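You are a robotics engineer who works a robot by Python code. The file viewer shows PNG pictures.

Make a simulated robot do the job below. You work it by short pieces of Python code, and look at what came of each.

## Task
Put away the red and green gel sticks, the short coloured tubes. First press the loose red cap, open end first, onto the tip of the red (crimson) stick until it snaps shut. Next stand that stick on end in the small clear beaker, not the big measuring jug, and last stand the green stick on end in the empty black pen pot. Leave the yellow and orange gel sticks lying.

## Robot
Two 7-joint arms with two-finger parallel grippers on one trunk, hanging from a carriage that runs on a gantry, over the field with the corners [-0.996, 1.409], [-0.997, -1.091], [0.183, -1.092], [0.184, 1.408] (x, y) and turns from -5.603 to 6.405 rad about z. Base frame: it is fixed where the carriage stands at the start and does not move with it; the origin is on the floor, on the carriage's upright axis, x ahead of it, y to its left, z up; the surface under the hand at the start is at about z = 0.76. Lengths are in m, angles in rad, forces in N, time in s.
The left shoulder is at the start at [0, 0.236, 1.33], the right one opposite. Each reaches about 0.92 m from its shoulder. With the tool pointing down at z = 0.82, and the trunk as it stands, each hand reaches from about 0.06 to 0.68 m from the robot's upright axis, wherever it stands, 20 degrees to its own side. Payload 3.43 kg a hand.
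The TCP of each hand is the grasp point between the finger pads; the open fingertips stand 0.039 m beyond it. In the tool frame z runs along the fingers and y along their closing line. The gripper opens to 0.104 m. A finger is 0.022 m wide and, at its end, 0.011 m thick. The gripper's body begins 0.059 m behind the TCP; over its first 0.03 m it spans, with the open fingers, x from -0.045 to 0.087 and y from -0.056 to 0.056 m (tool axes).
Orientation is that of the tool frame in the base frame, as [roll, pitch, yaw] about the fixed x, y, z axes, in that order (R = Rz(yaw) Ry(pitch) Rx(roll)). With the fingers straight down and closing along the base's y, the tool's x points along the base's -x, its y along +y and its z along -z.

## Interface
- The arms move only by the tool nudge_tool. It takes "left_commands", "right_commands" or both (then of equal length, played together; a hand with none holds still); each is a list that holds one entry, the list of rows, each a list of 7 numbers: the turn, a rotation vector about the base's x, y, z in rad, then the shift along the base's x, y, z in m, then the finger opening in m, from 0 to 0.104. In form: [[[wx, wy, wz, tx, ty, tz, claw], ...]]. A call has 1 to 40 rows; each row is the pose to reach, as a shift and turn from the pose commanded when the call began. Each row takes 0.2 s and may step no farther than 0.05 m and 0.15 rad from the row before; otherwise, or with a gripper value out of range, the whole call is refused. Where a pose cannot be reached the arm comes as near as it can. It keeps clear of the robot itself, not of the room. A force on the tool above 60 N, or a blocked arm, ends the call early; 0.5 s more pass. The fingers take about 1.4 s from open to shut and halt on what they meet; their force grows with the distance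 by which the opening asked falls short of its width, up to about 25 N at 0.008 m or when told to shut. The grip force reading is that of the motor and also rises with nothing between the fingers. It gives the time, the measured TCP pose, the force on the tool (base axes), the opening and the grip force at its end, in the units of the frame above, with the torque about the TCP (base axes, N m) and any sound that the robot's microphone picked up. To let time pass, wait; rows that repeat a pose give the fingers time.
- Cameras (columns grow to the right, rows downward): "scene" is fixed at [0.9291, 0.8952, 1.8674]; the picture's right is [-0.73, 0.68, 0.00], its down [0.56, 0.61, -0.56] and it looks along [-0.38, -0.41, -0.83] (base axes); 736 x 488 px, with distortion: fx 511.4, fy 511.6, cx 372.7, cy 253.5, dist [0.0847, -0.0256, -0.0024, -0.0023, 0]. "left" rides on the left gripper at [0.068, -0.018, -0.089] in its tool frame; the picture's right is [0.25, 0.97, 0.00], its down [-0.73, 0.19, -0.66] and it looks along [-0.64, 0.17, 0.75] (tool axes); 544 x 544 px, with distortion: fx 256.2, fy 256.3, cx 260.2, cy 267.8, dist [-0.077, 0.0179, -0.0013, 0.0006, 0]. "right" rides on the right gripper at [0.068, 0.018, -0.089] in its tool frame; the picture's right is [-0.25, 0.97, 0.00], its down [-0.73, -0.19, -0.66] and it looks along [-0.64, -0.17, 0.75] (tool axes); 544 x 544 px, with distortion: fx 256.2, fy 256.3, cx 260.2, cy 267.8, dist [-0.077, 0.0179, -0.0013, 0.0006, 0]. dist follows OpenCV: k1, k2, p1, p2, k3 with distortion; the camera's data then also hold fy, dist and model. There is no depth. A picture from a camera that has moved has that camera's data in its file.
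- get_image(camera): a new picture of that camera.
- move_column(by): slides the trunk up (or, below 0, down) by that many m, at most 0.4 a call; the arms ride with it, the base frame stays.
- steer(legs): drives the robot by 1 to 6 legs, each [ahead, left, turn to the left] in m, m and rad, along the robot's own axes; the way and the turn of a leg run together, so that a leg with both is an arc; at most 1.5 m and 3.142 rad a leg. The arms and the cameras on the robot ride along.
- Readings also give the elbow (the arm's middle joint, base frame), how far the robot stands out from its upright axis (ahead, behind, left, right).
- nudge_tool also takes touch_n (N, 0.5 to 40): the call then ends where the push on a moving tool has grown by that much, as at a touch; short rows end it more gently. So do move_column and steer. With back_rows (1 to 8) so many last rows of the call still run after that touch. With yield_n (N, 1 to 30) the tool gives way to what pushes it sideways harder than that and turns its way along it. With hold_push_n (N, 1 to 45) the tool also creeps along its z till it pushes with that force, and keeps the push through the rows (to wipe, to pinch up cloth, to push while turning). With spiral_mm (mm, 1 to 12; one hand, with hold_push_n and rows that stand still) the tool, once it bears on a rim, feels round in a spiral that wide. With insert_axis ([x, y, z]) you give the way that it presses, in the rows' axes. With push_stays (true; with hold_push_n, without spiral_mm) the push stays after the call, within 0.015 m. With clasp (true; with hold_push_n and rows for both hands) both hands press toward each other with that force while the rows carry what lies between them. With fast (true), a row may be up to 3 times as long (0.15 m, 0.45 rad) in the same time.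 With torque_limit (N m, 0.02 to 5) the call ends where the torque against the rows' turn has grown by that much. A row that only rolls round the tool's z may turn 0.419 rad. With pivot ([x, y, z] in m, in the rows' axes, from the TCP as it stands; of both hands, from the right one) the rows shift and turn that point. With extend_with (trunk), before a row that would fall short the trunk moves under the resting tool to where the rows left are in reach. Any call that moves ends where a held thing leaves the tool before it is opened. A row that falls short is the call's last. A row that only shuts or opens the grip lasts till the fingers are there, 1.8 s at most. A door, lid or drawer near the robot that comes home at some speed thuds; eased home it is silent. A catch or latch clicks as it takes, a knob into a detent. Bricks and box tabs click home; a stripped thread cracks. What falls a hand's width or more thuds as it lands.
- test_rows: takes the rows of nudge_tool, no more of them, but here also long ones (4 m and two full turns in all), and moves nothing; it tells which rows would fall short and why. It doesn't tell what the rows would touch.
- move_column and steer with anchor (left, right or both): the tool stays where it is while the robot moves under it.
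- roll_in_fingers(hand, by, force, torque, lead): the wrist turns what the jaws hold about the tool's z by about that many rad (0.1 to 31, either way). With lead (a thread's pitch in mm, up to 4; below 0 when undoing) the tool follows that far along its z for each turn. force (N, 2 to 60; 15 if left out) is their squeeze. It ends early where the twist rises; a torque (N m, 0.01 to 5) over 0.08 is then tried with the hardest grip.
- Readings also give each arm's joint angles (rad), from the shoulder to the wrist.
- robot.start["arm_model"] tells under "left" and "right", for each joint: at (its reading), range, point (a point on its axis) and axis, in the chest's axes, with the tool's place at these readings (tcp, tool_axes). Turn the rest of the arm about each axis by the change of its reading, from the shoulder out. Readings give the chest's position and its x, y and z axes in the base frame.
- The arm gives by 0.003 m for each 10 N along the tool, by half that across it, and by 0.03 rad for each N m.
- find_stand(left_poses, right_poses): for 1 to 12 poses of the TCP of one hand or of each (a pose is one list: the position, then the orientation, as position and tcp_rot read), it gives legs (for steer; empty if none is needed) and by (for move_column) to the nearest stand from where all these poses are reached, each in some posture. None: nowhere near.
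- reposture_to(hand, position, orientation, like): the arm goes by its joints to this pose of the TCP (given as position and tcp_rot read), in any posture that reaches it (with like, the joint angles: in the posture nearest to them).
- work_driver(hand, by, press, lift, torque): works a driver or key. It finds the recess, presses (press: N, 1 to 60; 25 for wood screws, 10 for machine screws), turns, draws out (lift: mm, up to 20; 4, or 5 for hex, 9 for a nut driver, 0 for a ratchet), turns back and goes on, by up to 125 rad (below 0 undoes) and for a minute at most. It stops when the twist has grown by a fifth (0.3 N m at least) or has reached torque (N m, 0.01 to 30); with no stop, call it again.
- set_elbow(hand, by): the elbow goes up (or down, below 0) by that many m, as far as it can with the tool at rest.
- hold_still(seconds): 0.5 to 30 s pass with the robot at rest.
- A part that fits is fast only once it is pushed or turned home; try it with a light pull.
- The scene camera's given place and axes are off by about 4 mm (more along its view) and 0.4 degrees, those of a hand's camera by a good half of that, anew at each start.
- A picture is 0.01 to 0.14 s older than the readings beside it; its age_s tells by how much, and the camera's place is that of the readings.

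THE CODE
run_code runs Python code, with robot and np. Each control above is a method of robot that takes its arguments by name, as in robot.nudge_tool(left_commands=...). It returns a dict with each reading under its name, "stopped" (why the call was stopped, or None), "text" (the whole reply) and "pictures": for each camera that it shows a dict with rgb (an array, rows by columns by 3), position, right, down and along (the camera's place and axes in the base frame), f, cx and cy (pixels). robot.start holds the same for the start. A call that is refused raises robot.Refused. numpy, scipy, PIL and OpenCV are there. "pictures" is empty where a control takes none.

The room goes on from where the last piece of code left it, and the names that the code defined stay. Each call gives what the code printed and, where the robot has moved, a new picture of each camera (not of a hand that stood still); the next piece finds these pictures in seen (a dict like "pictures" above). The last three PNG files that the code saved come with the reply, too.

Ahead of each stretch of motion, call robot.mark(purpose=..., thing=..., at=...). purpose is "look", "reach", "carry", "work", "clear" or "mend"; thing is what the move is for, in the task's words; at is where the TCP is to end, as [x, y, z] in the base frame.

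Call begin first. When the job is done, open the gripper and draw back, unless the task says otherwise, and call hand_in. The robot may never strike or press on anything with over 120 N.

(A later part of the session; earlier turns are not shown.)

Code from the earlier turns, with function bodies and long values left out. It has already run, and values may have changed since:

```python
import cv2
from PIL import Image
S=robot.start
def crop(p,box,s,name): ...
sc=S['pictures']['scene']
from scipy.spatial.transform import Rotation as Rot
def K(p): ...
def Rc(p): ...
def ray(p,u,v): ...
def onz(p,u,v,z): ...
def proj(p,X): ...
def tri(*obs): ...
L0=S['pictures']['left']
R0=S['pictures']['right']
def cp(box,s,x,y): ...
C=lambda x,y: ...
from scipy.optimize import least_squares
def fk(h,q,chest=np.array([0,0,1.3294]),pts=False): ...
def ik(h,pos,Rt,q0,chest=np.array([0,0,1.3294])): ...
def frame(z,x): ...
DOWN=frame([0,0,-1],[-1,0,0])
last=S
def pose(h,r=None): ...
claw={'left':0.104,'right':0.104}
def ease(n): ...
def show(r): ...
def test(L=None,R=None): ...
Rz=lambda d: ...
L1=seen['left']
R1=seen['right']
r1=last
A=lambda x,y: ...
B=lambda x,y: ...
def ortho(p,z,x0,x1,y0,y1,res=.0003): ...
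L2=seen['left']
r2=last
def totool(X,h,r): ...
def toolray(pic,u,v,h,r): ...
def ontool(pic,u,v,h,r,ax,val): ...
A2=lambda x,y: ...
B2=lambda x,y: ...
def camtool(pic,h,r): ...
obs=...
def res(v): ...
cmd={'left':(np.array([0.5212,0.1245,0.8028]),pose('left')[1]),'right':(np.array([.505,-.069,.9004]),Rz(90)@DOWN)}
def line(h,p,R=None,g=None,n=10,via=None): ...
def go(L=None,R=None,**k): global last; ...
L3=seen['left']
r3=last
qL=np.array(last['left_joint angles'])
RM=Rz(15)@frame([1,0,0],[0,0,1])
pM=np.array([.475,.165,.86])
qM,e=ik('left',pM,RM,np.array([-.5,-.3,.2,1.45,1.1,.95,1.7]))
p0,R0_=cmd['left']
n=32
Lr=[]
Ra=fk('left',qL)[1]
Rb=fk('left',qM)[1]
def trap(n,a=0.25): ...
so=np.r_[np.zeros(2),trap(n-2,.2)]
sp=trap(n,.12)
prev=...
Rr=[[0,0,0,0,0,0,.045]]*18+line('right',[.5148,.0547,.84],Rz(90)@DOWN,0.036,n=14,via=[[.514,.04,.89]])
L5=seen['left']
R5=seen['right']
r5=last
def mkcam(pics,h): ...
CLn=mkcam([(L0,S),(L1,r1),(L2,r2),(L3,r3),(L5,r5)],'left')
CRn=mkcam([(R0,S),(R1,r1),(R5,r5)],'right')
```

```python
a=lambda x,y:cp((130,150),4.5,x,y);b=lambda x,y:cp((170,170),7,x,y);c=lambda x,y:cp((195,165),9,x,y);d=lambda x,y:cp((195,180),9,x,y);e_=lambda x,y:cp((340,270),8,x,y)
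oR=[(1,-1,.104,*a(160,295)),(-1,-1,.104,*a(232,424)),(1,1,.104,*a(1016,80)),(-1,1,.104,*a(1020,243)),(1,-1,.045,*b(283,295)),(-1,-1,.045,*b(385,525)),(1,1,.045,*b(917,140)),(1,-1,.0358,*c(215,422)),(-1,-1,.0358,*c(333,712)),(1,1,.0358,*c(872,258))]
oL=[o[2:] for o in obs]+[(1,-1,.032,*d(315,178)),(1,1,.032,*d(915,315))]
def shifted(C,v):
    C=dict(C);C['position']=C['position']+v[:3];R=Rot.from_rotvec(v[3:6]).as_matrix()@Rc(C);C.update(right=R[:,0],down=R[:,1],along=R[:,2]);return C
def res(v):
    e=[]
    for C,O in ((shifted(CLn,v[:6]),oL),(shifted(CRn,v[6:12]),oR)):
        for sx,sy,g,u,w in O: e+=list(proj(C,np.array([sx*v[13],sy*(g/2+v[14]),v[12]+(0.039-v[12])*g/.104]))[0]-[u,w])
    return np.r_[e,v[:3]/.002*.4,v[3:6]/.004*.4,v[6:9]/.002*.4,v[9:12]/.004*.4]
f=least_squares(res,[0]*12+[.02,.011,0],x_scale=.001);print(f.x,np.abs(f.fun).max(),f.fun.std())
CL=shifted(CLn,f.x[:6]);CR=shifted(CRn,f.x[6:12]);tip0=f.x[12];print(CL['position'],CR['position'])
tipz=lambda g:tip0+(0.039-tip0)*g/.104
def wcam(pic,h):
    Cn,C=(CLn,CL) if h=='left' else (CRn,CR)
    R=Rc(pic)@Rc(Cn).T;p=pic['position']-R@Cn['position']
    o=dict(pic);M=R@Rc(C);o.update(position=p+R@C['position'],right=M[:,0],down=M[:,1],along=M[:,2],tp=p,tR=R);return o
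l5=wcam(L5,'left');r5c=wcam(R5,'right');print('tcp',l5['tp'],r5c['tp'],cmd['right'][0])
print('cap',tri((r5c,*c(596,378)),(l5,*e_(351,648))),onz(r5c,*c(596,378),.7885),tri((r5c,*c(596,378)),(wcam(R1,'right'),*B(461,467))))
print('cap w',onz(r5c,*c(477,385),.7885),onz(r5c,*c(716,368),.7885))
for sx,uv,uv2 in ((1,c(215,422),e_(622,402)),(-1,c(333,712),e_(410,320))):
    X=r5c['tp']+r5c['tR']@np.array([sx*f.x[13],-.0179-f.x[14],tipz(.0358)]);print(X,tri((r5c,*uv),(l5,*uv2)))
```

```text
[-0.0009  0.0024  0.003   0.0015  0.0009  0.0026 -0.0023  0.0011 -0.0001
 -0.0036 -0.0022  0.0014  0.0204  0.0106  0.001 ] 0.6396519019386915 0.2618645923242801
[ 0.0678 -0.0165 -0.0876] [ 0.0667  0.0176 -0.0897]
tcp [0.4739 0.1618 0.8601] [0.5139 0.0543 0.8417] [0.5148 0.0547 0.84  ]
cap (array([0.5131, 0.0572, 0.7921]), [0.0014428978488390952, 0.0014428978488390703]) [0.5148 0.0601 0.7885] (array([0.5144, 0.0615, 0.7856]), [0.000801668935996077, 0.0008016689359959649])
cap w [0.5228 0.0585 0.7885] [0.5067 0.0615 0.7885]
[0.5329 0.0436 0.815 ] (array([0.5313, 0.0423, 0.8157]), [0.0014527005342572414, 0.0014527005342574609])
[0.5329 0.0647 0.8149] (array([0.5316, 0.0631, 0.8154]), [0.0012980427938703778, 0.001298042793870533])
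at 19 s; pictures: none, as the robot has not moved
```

```python
tgt=cmd['right'][0]+[.0007,.0043,0];tgt[2]=.794
robot.mark(purpose='reach',thing='red cap',at=tgt.tolist())
Rr=line('right',tgt,None,0.028,n=6,via=[[tgt[0],tgt[1],.825]])
Rr+=[Rr[-1][:6]+[0.0]]
r=go(None,Rr)
```

```text
t 21.7 stopped None
left [0.4749, 0.1647, 0.8595] [1.503, -1.564, 1.902] F [0.1, -0.1, -1.0] T [-0.01, 0.0, -0.01] open 0.0158 25.1 q [-0.44, -0.543, 0.569, 1.173, 0.925, 0.906, 1.883]
right [0.5147, 0.0578, 0.7936] [-3.14, -0.004, -1.572] F [0.2, -0.5, 0.1] T [0.01, 0.02, 0.02] open 0.016 25.1 q [-0.522, 0.757, -0.248, 0.944, 2.599, 1.751, 1.555]
["right joints allow a turn about the tool's z of: [1.396, -4.538]"]
at 22 s; pictures: scene, right
```

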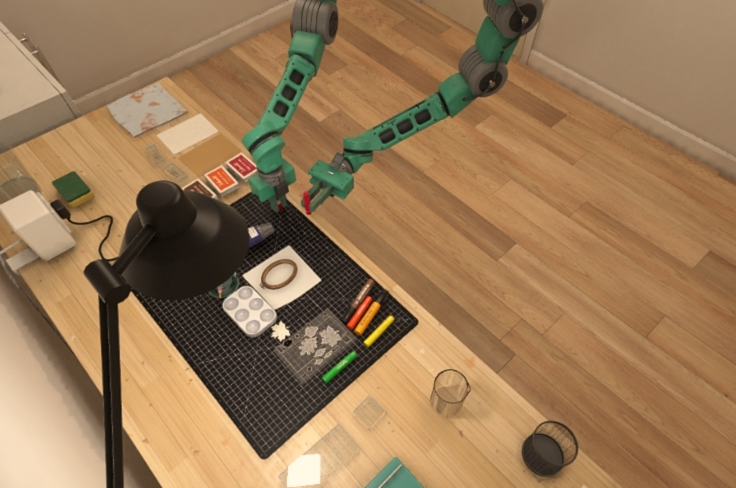

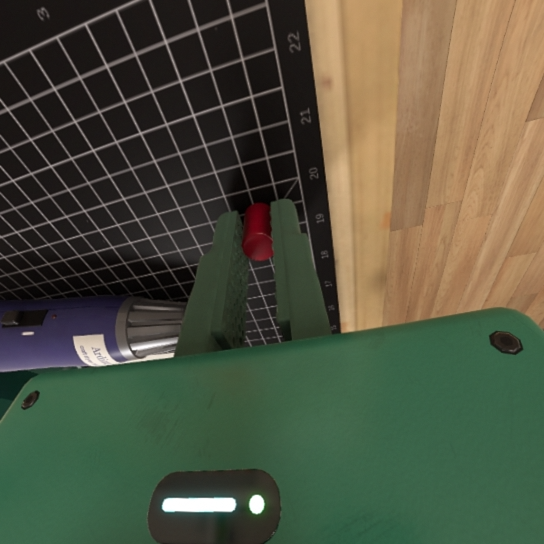

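```python
R6=seen['right']
def onplane(C,u,v,ax,val):
    o,d=ray(C,u,v);return o+d*(val-o[ax])/d[ax]
print('tip',onplane(CL,291,127,2,.019),'shoulder',onplane(CL,260,162,2,.019),onplane(CL,297,173,2,.019),'cap top',onplane(CR,258,247,2,.0045))
pl,Rl=cmd['left'];tip=pl+Rl@np.array([.049,0,.019]);tgt=tip+[0,0,.0315+.010];print(tip,tgt)
p0=cmd['right'][0]
Rr=line('right',tgt,None,0.0,n=14,via=[p0+[0,0,.14],p0+[0,0,.2],tgt+[0,0,.035]])
print(np.array(Rr)[:,3:6]+p0)
if 'every row' in test(None,Rr):
    robot.mark(purpose='carry',thing='red cap',at=tgt.tolist())
    r=go(None,Rr)
    L7=robot.get_image(camera='left')['pictures']['left'];R7=robot.get_image(camera='right')['pictures']['right']
    crop(L7,(210,10,390,210),5,'a.png');crop(R7,(190,110,330,280),6,'b.png')
```

```text
tip [0.0494 0.0001 0.019 ] shoulder [ 0.0336 -0.0079  0.019 ] [0.0331 0.0083 0.019 ] cap top [-0.0005 -0.0008  0.0045]
[0.4934 0.1699 0.909 ] [0.4934 0.1699 0.9505]
[[0.5155 0.059  0.8009]
 [0.5155 0.0591 0.8206]
 [0.5154 0.0595 0.8494]
 [0.515  0.0615 0.8828]
 [0.5139 0.0669 0.9153]
 [0.5118 0.0775 0.9426]
 [0.5086 0.0937 0.9617]
 [0.5045 0.1139 0.9717]
 [0.5004 0.1346 0.9738]
 [0.497  0.1518 0.9701]
 [0.4947 0.1631 0.9637]
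 [0.4937 0.1684 0.957 ]
 [0.4934 0.1698 0.9522]
 [0.4934 0.1699 0.9505]]
every row is in reach
t 24.8 stopped None
left [0.4751, 0.1649, 0.8597] [-3.051, -1.568, 0.17] F [-0.2, 0.6, -0.3] T [0.0, 0.06, -0.01] open 0.0158 25.3 q [-0.44, -0.546, 0.572, 1.175, 0.934, 0.902, 1.871]
right [0.4928, 0.1693, 0.9508] [-3.14, -0.002, -1.572] F [-0.2, -1.3, 0.0] T [-0.01, 0.01, 0.0] open 0.016 25.0 q [-0.691, 0.862, -0.115, 1.011, 2.365, 2.194, 1.491]
["right joints allow a turn about the tool's z of: [1.396, -4.538]"]
at 25 s; pictures: scene, right, left, a.png, b.png
```

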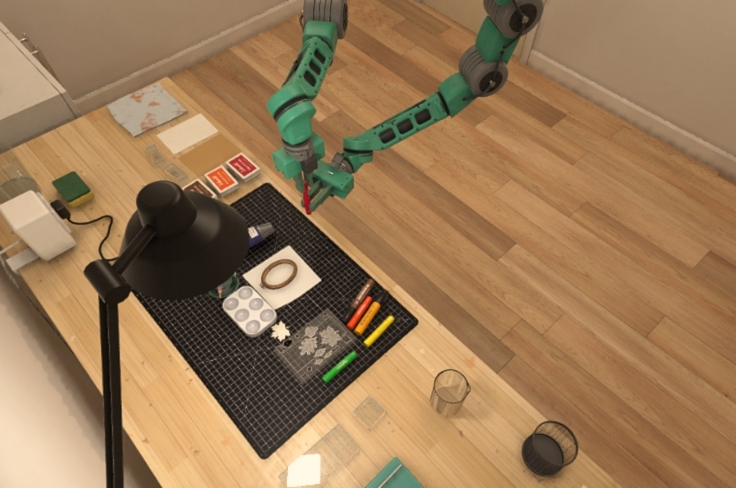

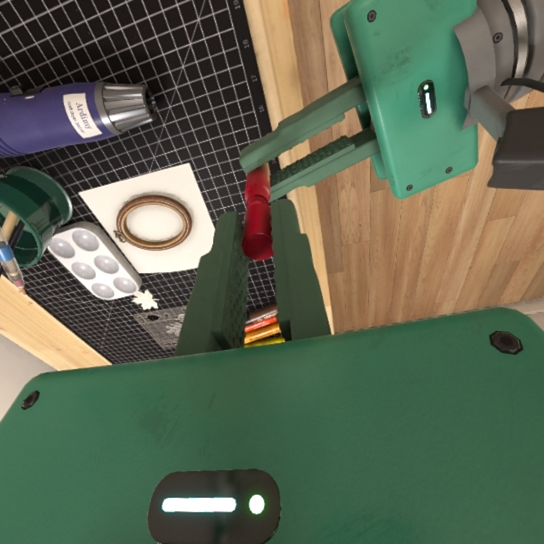

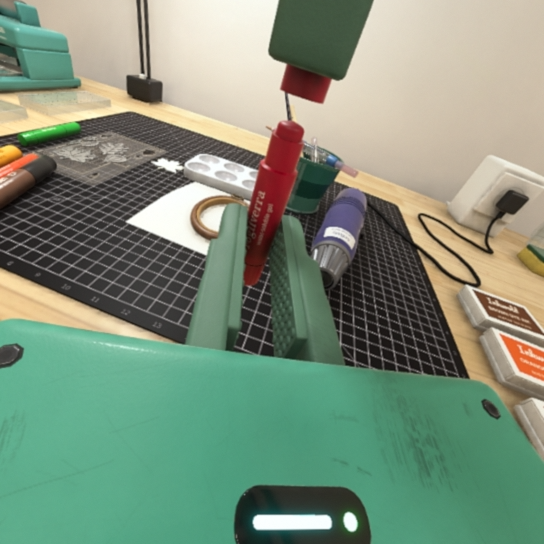

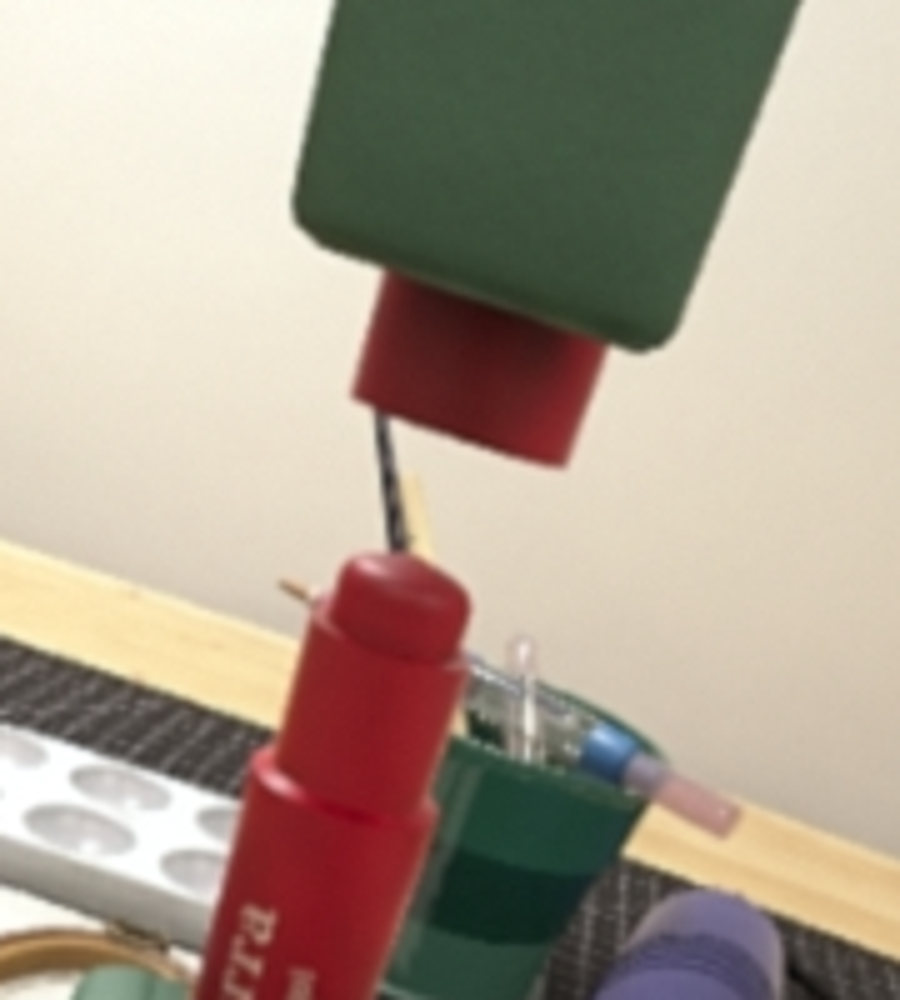

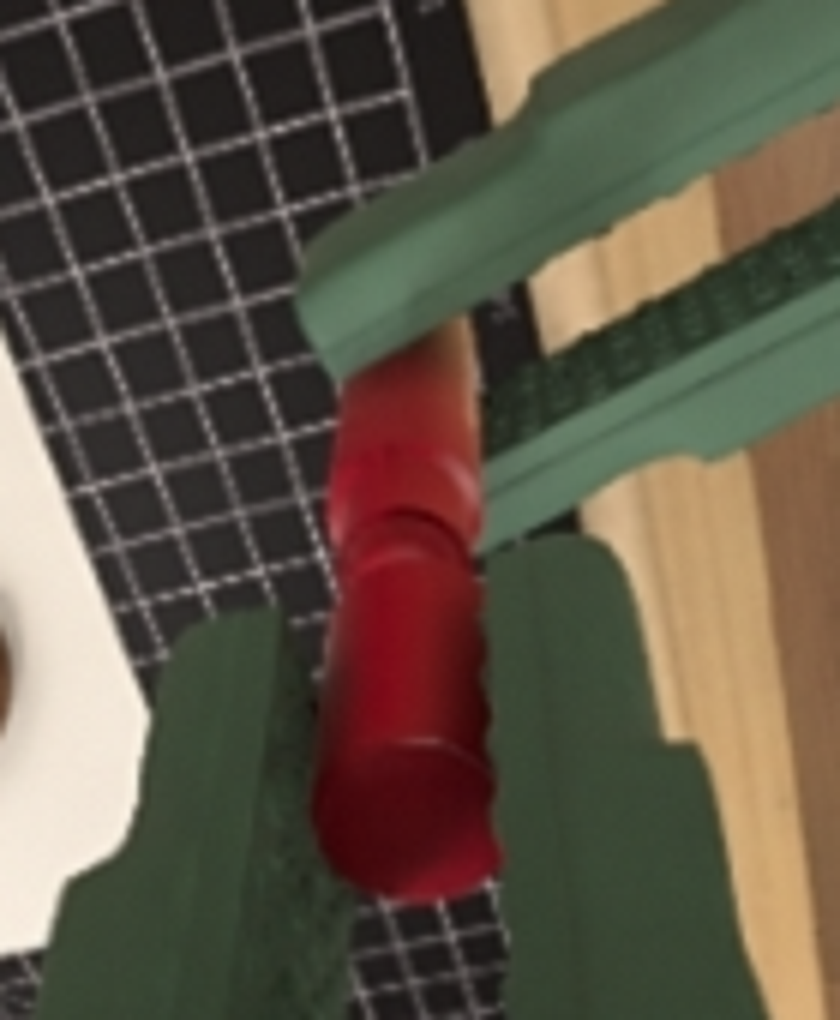

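```python
a=lambda x,y:cp((210,10),5,x,y);b=lambda x,y:cp((190,110),6,x,y)
def mid(C,u1,u2,ax,val):
    o,d1=ray(C,*u1);o,d2=ray(C,*u2);d=d1+d2;X=o+d*(val-o[ax])/d[ax]
    return X,round(float(2*np.linalg.norm(X-o)*np.sin(np.arccos(d1@d2)/2)),4)
print('mouth',mid(CL,a(352,397),a(566,467),2,.019))
print('cap up',mid(CL,a(384,272),a(607,346),2,.019))
print('gel',mid(CL,a(335,580),a(470,615),2,.019))
print('neck',mid(CL,a(313,606),a(467,657),2,.019))
print('shoulder',mid(CL,a(250,762),a(437,817),2,.019))
for z in (.055,.058,.061): print('R shoulder',mid(CR,b(329,515),b(482,505),2,z))
print('R neck',mid(CR,b(340,580),b(475,570),2,.047))
print('R captop',mid(CR,b(312,820),b(499,815),2,.0045))
def overlay(pic,C,circles,box,s,name):
    im=np.array(Image.fromarray(pic['rgb']).crop(box).resize((int((box[2]-box[0])*s),int((box[3]-box[1])*s)),Image.BICUBIC))
    for cen,axv,rad in circles:
        axv=np.array(axv,float);u=np.cross(axv,[.3,.5,.8]);u/=np.linalg.norm(u);v=np.cross(axv,u);t=np.linspace(0,2*np.pi,48)
        uv=proj(C,np.array(cen)+rad*(np.outer(np.cos(t),u)+np.outer(np.sin(t),v)))
        for x,y in (uv-box[:2]+.5)*s-.5: cv2.circle(im,(int(round(x)),int(round(y))),2,(0,255,255),-1)
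    Image.fromarray(im).save(name)
overlay(R7,CR,[([0,-.0007,.0045],[0,0,1],.008),([0,-.0007,.0315],[0,0,1],.008),([0,-.0007,.058],[0,0,1],.008),([0,-.0007,.047],[0,0,1],.0066)],(225,155,295,270),9,'a.png')
overlay(L7,CL,[([.0335,0,.019],[1,0,0],.008),([.045,0,.019],[1,0,0],.0066),([.06,0,.019],[1,0,0],.008),([-.032,0,.019],[1,0,0],.008)],(220,50,350,300),4.5,'b.png')
```

```text
mouth (array([0.0601, 0.0005, 0.019 ]), 0.016)
cap up (array([0.0676, 0.0004, 0.019 ]), 0.0159)
gel (array([0.0486, 0.0001, 0.019 ]), 0.0106)
neck (array([ 0.046 , -0.0001,  0.019 ]), 0.0125)
shoulder (array([0.0333, 0.    , 0.019 ]), 0.0161)
R shoulder (array([ 0.0014, -0.001 ,  0.055 ]), 0.0154)
R shoulder (array([ 0.0001, -0.0014,  0.058 ]), 0.0157)
R shoulder (array([-0.0013, -0.0018,  0.061 ]), 0.016)
R neck (array([-0.0016, -0.0016,  0.047 ]), 0.0132)
R captop (array([ 0.0002, -0.001 ,  0.0045]), 0.0141)
at 25 s; pictures: a.png, b.png
```

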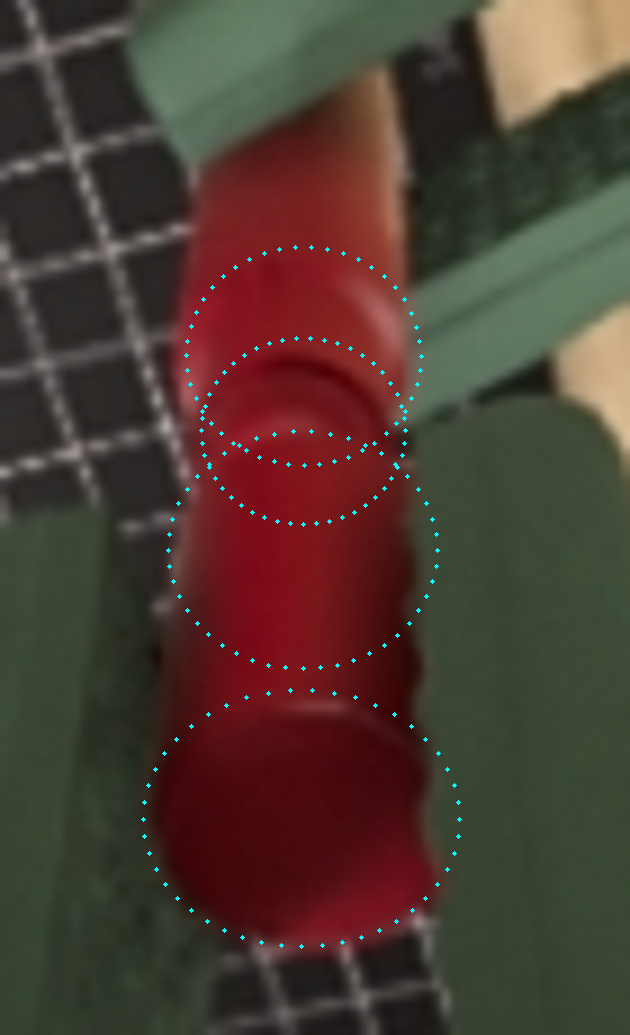

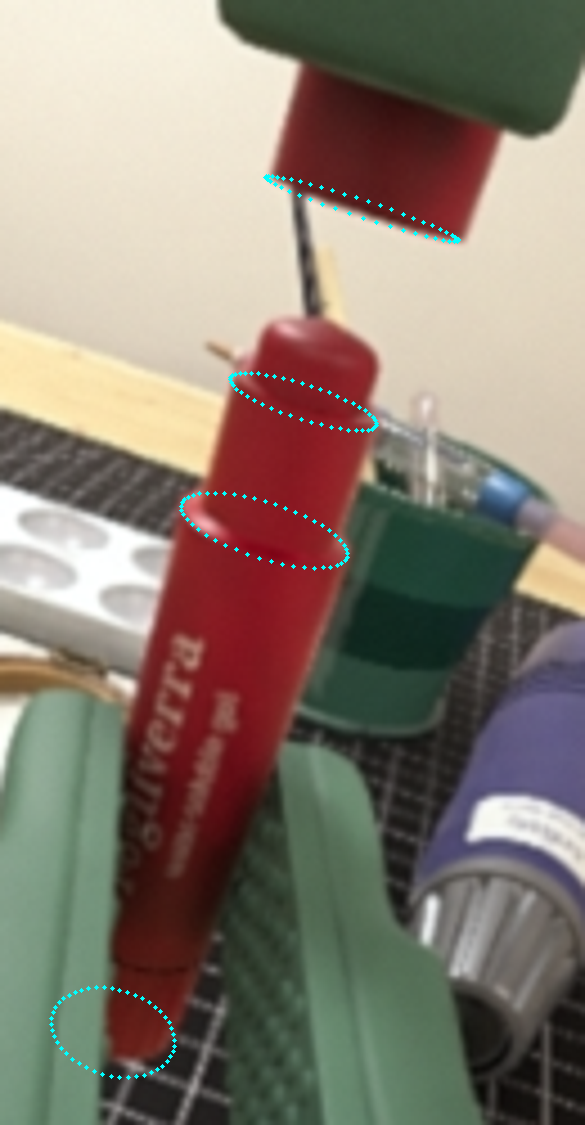

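```python
z_hover=last['right_position'][2]
robot.mark(purpose='work',thing='red cap',at=(cmd['right'][0]+[.0005,.0006,-.028]).tolist())
r=go(None,[[0,0,0,.0005,.0006,-z,0.0] for z in (.003,.007,.010,.012,.014,.016,.018,.020,.022,.0235,.025,.0265,.028,.029)],touch_n=5)
L8=robot.get_image(camera='left')['pictures']['left']
crop(L8,(210,50,390,250),5,'a.png')
```

```text
t 28.0 stopped None
left [0.4746, 0.1652, 0.8575] [-3.001, -1.565, 0.12] F [0.1, -0.9, -4.1] T [0.01, 0.1, -0.01] open 0.0158 24.9 q [-0.44, -0.546, 0.572, 1.173, 0.935, 0.901, 1.869]
right [0.4932, 0.1695, 0.9236] [-3.138, -0.002, -1.574] F [-0.2, -0.3, 3.9] T [0.01, 0.0, 0.02] open 0.016 24.9 q [-0.689, 0.874, -0.141, 0.958, 2.431, 2.084, 1.555]
["right joints allow a turn about the tool's z of: [1.396, -4.538]"]
at 28 s; pictures: scene, right, a.png
```

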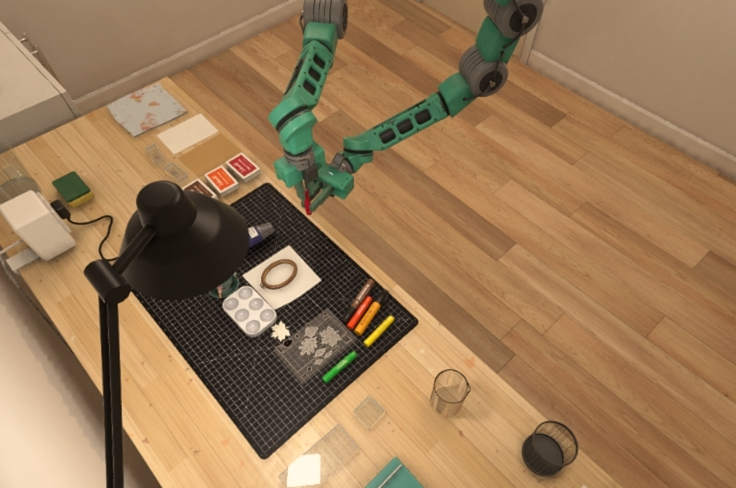

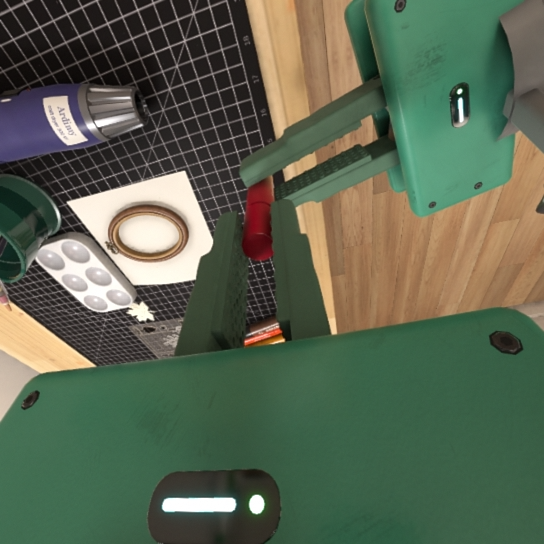

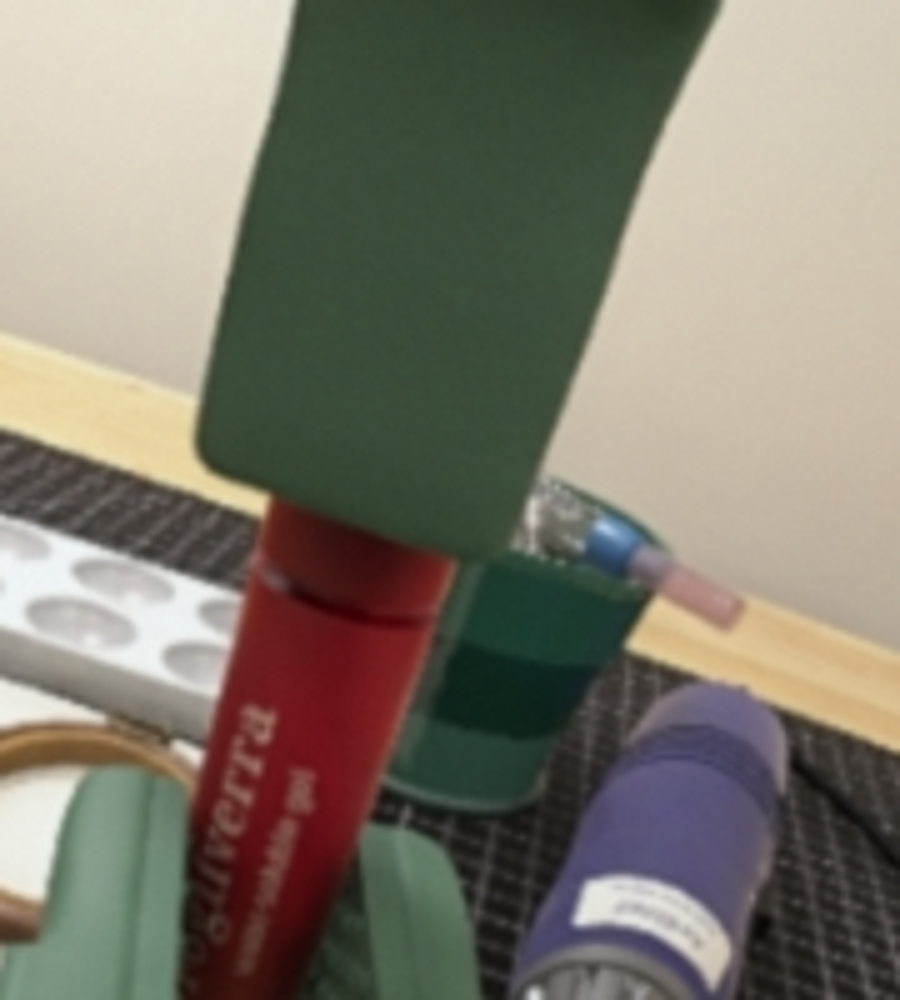

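```python
robot.mark(purpose='work',thing='red cap',at=(cmd['right'][0]+[0,0,-.008]).tolist())
r=go(None,[[0,0,0,0,0,-.00125*i,0.0] for i in range(1,10)],touch_n=12)
L9=robot.get_image(camera='left')['pictures']['left']
crop(L9,(210,50,390,250),5,'a.png')
```

```text
t 30.3 stopped stopped in row 9 (right hand): the force on the tool changed by as much as was asked; the commanded pose now lies on the row's line, as far along as the tool got
left [0.4755, 0.1669, 0.855] [3.141, -1.555, 0.261] F [-1.7, -0.9, -1.6] T [0.05, -0.07, -0.04] open 0.0158 24.8 q [-0.436, -0.545, 0.572, 1.169, 0.944, 0.894, 1.868]
right [0.4925, 0.1717, 0.9214] [-3.139, -0.001, -1.572] F [-0.3, 1.2, 0.9] T [0.02, 0.01, 0.01] open 0.016 25.1 q [-0.691, 0.881, -0.145, 0.941, 2.442, 2.065, 1.567]
["right joints allow a turn about the tool's z of: [1.396, -4.538]", 'heard: snap', "stopped in row 9 (right hand): the force on the tool changed by as much as was asked; the commanded pose now lies on the row's line, as far along as the tool got"]
at 30 s; pictures: scene, right, left, a.png
```

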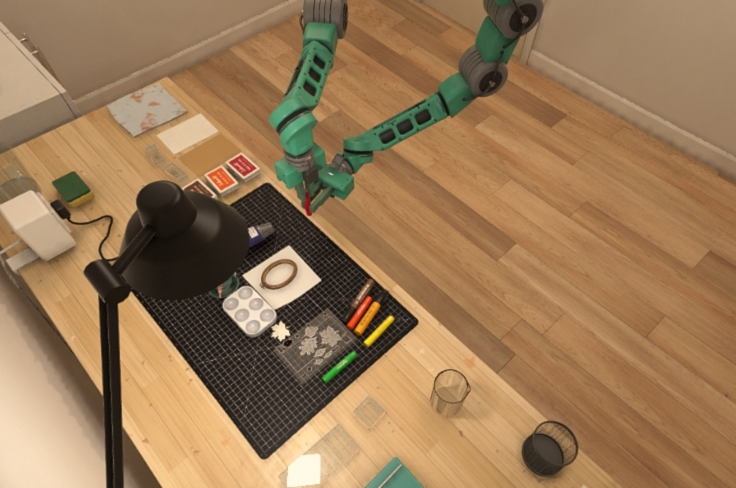

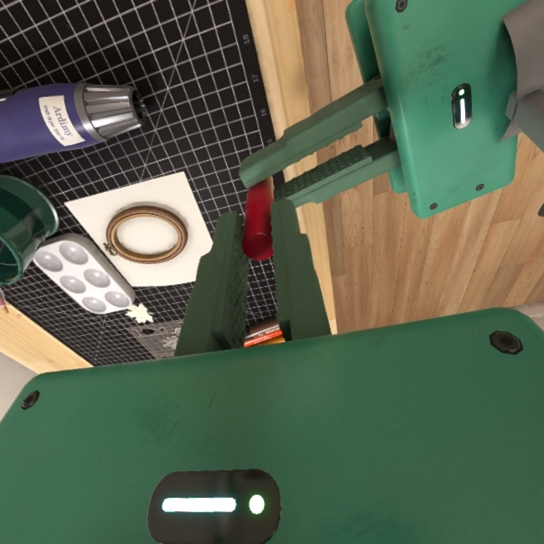

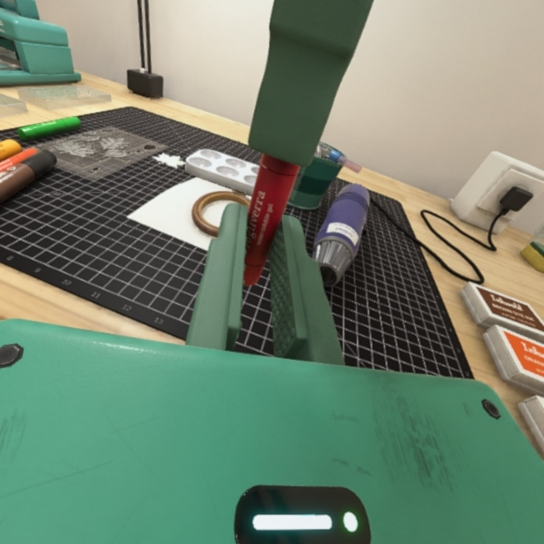

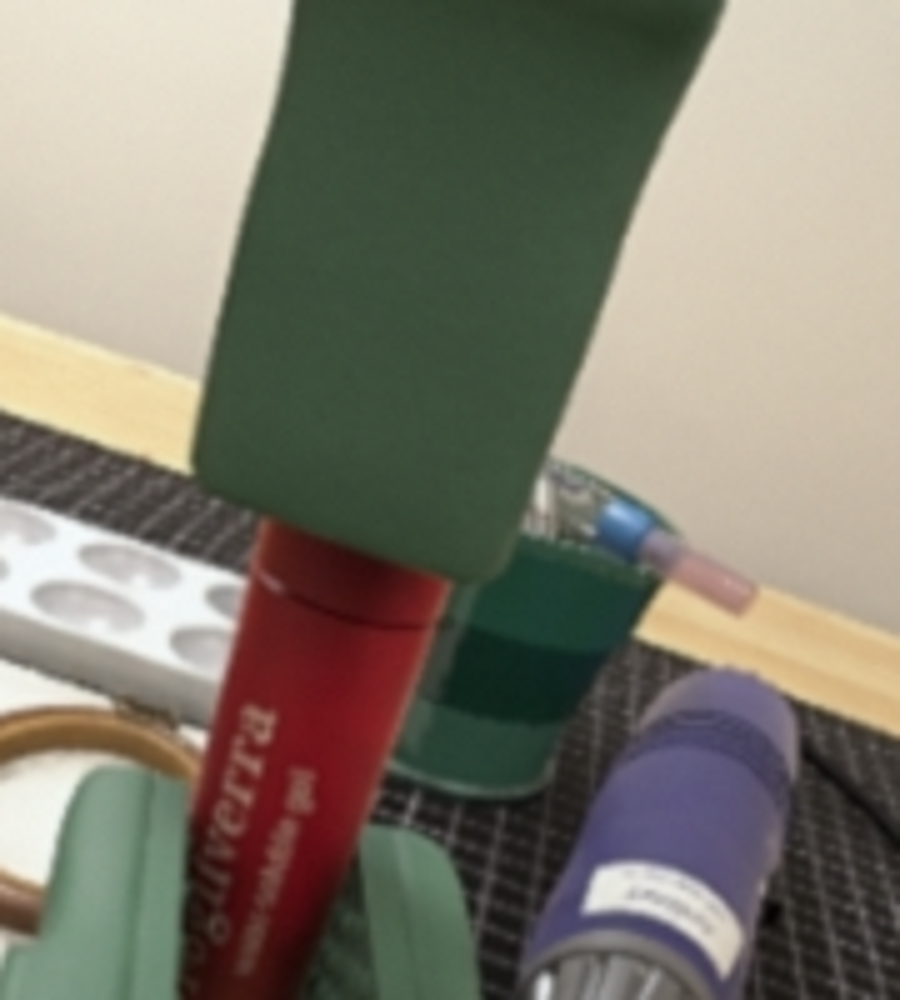

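```python
robot.mark(purpose='work',thing='red cap',at=(cmd['right'][0]+[0,0,.0035]).tolist())
r=go(None,[[0,0,0,0,0,z,0.0] for z in (.001,.002,.003,.0038)],touch_n=4.5)
L10=robot.get_image(camera='left')['pictures']['left']
crop(L10,(210,50,390,250),5,'a.png')
```

```text
t 31.7 stopped stopped in row 4 (right hand): the force on the tool changed by as much as was asked; the commanded pose now lies on the row's line, as far along as the tool got
left [0.4752, 0.1652, 0.8561] [-2.939, -1.56, 0.056] F [-0.9, 1.0, -0.8] T [-0.01, -0.01, 0.0] open 0.0158 24.9 q [-0.44, -0.543, 0.571, 1.169, 0.937, 0.899, 1.871]
right [0.4937, 0.1694, 0.9205] [-3.14, -0.003, -1.575] F [0.1, 1.1, -0.1] T [0.05, 0.04, 0.0] open 0.016 25.2 q [-0.689, 0.876, -0.141, 0.946, 2.436, 2.075, 1.56]
["right joints allow a turn about the tool's z of: [1.396, -4.538]", "stopped in row 4 (right hand): the force on the tool changed by as much as was asked; the commanded pose now lies on the row's line, as far along as the tool got"]
at 32 s; pictures: scene, left, a.png
```

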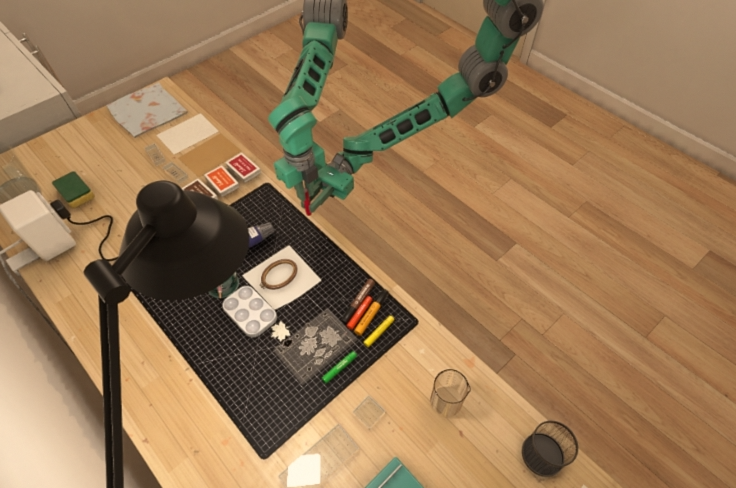

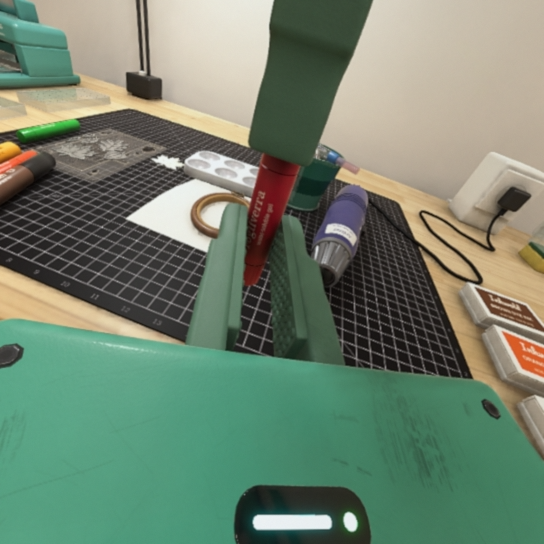

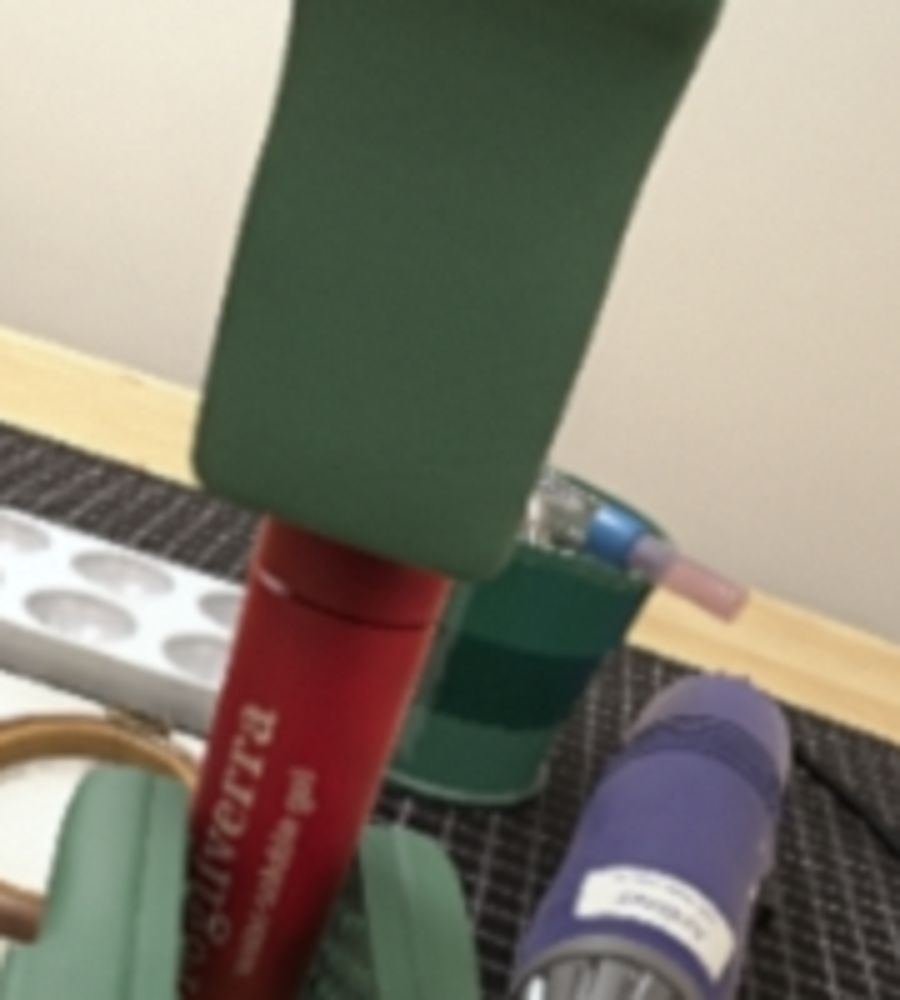

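```python
print('lamp base',onz(l5,148,102,.76))
for z in (1.0,1.1,1.2,1.3): print('shade edge',z,onz(sc,249,240,z),onz(sc,232,208,z))
pl,Rl=cmd['left'];tl=pl-Rl[:,2]*.08+[0,0,.04]
robot.mark(purpose='clear',thing='red gel stick',at=tl.tolist())
claw['left']=0.034
Lr=[[0,0,0,0,0,-.002,0.034]]+line('left',tl,None,0.034,n=8,via=[pl-Rl[:,2]*.06+[0,0,-.002]])
Rr=[[0,0,0,0,0,0,0.0]]*3+line('right',cmd['right'][0]+[0,0,.065],None,0.0,n=6)
if 'every row' in test(Lr,Rr): r=go(Lr,Rr)
```

```text
lamp base [1.0619 0.6049 0.76  ]
shade edge 1.0 [0.6932 0.2649 1.    ] [0.6702 0.1704 1.    ]
shade edge 1.1 [0.7204 0.3376 1.1   ] [0.7   0.254 1.1  ]
shade edge 1.2 [0.7476 0.4103 1.2   ] [0.7299 0.3375 1.2   ]
shade edge 1.3 [0.7748 0.4829 1.3   ] [0.7597 0.4211 1.3   ]
every row is in reach
t 33.9 stopped None
left [0.3976, 0.1442, 0.8969] [-2.948, -1.558, 0.065] F [-0.1, -0.1, -0.5] T [-0.02, 0.01, -0.01] open 0.0338 0.1 q [-0.653, -0.81, 0.651, 1.408, 1.042, 1.108, 1.66]
right [0.4916, 0.1698, 0.9866] [-3.14, -0.005, -1.573] F [0.3, -0.3, 0.4] T [-0.02, 0.01, -0.03] open 0.016 24.9 q [-0.691, 0.857, -0.056, 1.035, 2.281, 2.323, 1.407]
["left joints allow a turn about the tool's z of: [4.887, -1.396]", "right joints allow a turn about the tool's z of: [1.571, -4.363]"]
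at 34 s; pictures: scene, right, left
```

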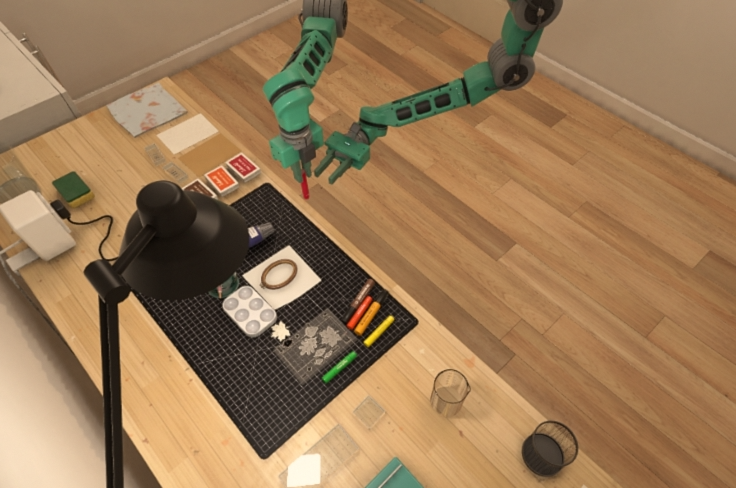

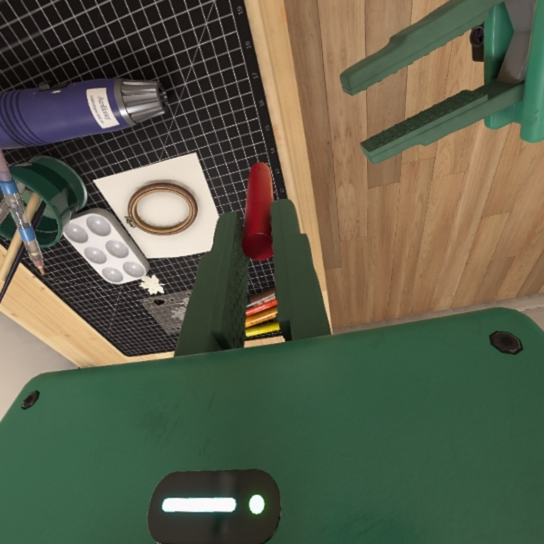

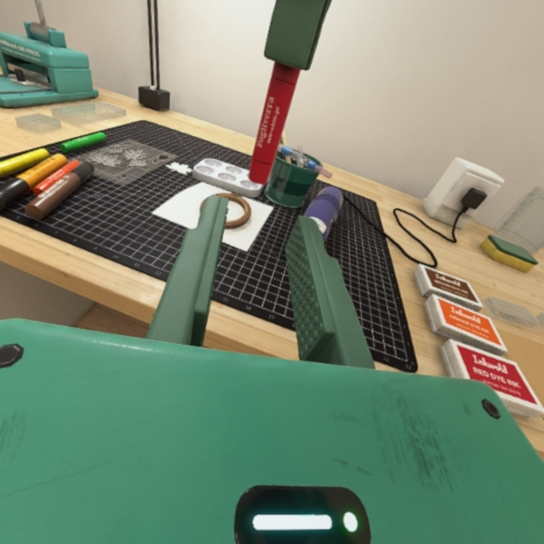

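```python
L11=seen['left'];R11=seen['right'];S11=seen['scene'];r11=last
robot.mark(purpose='carry',thing='red gel stick',at=[.57,.735,.986])
r=robot.steer(legs=[[0.078,0.565,0.0]]);last=r;print(r['text'])
```

```text
t: 37.5
left_position: [0.4747, 0.7181, 0.8962]
left_tcp_rot: [-2.927, -1.56, 0.048]
left_contact_force: [0.5, -0.4, 0.7]
left_wrist_torque: [-0.02, 0.01, 0.02]
left_opening: 0.0338
left_finger_force: 0.1
left_joint angles: [-0.654, -0.808, 0.651, 1.408, 1.042, 1.11, 1.658]
left_elbow: [-0.0045, 0.8744, 1.0518]
right_position: [0.57, 0.7451, 0.987]
right_tcp_rot: [-3.141, -0.003, -1.57]
right_contact_force: [0.3, -0.4, 0.1]
right_wrist_torque: [0.02, 0.03, 0.02]
right_opening: 0.016
right_finger_force: 25.1
right_joint angles: [-0.691, 0.859, -0.058, 1.031, 2.283, 2.321, 1.408]
right_elbow: [0.2849, 0.5047, 1.1407]
trunk travel left (down, up): [-0.423, 0.217]
robot x, y, heading: [0.0746, 0.5745, 0.002]
stands out: [0.548, 0.183, 0.393, 0.336]
chest position: [0.0782, 0.5722, 1.331]
chest axes: [[1.0, 0.0052, 0.0], [-0.0052, 1.0, 0.0001], [0.0, -0.0001, 1.0]]
at 37 s; pictures: scene, right, left
```

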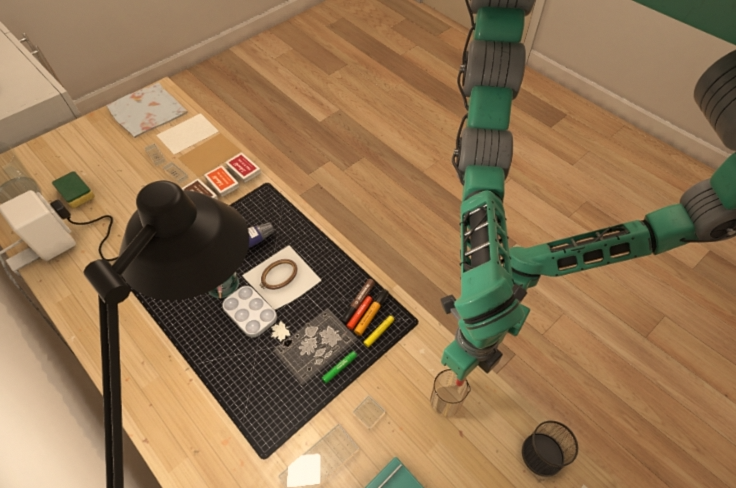

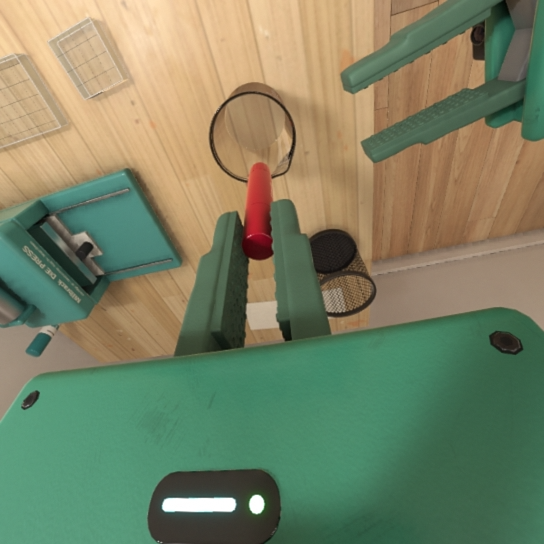

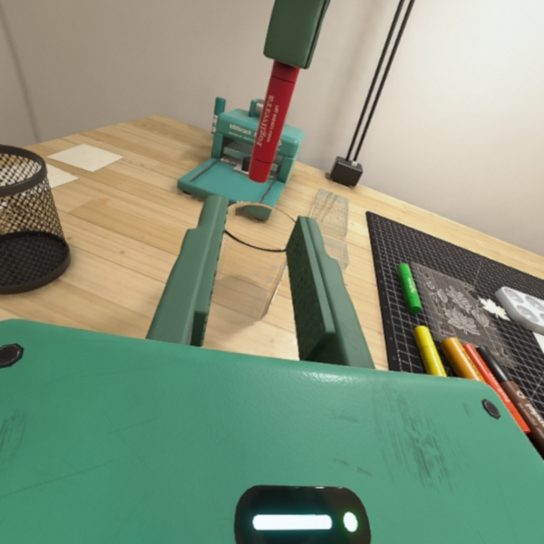

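```python
L12=seen['left'];R12=seen['right'];S12=seen['scene'];r12=last
l12=wcam(L12,'left');r12c=wcam(R12,'right');print(l12['tp'],r12c['tp'])
cmd['left']=pose('left');cmd['right']=pose('right')
crop(R12,(195,70,315,200),8,'a.png');crop(L12,(200,50,330,330),4,'b.png');crop(R12,(295,220,390,325),9,'c.png')
```

```text
[0.476  0.7176 0.8968] [0.569  0.7448 0.985 ]
at 37 s; pictures: a.png, b.png, c.png
```

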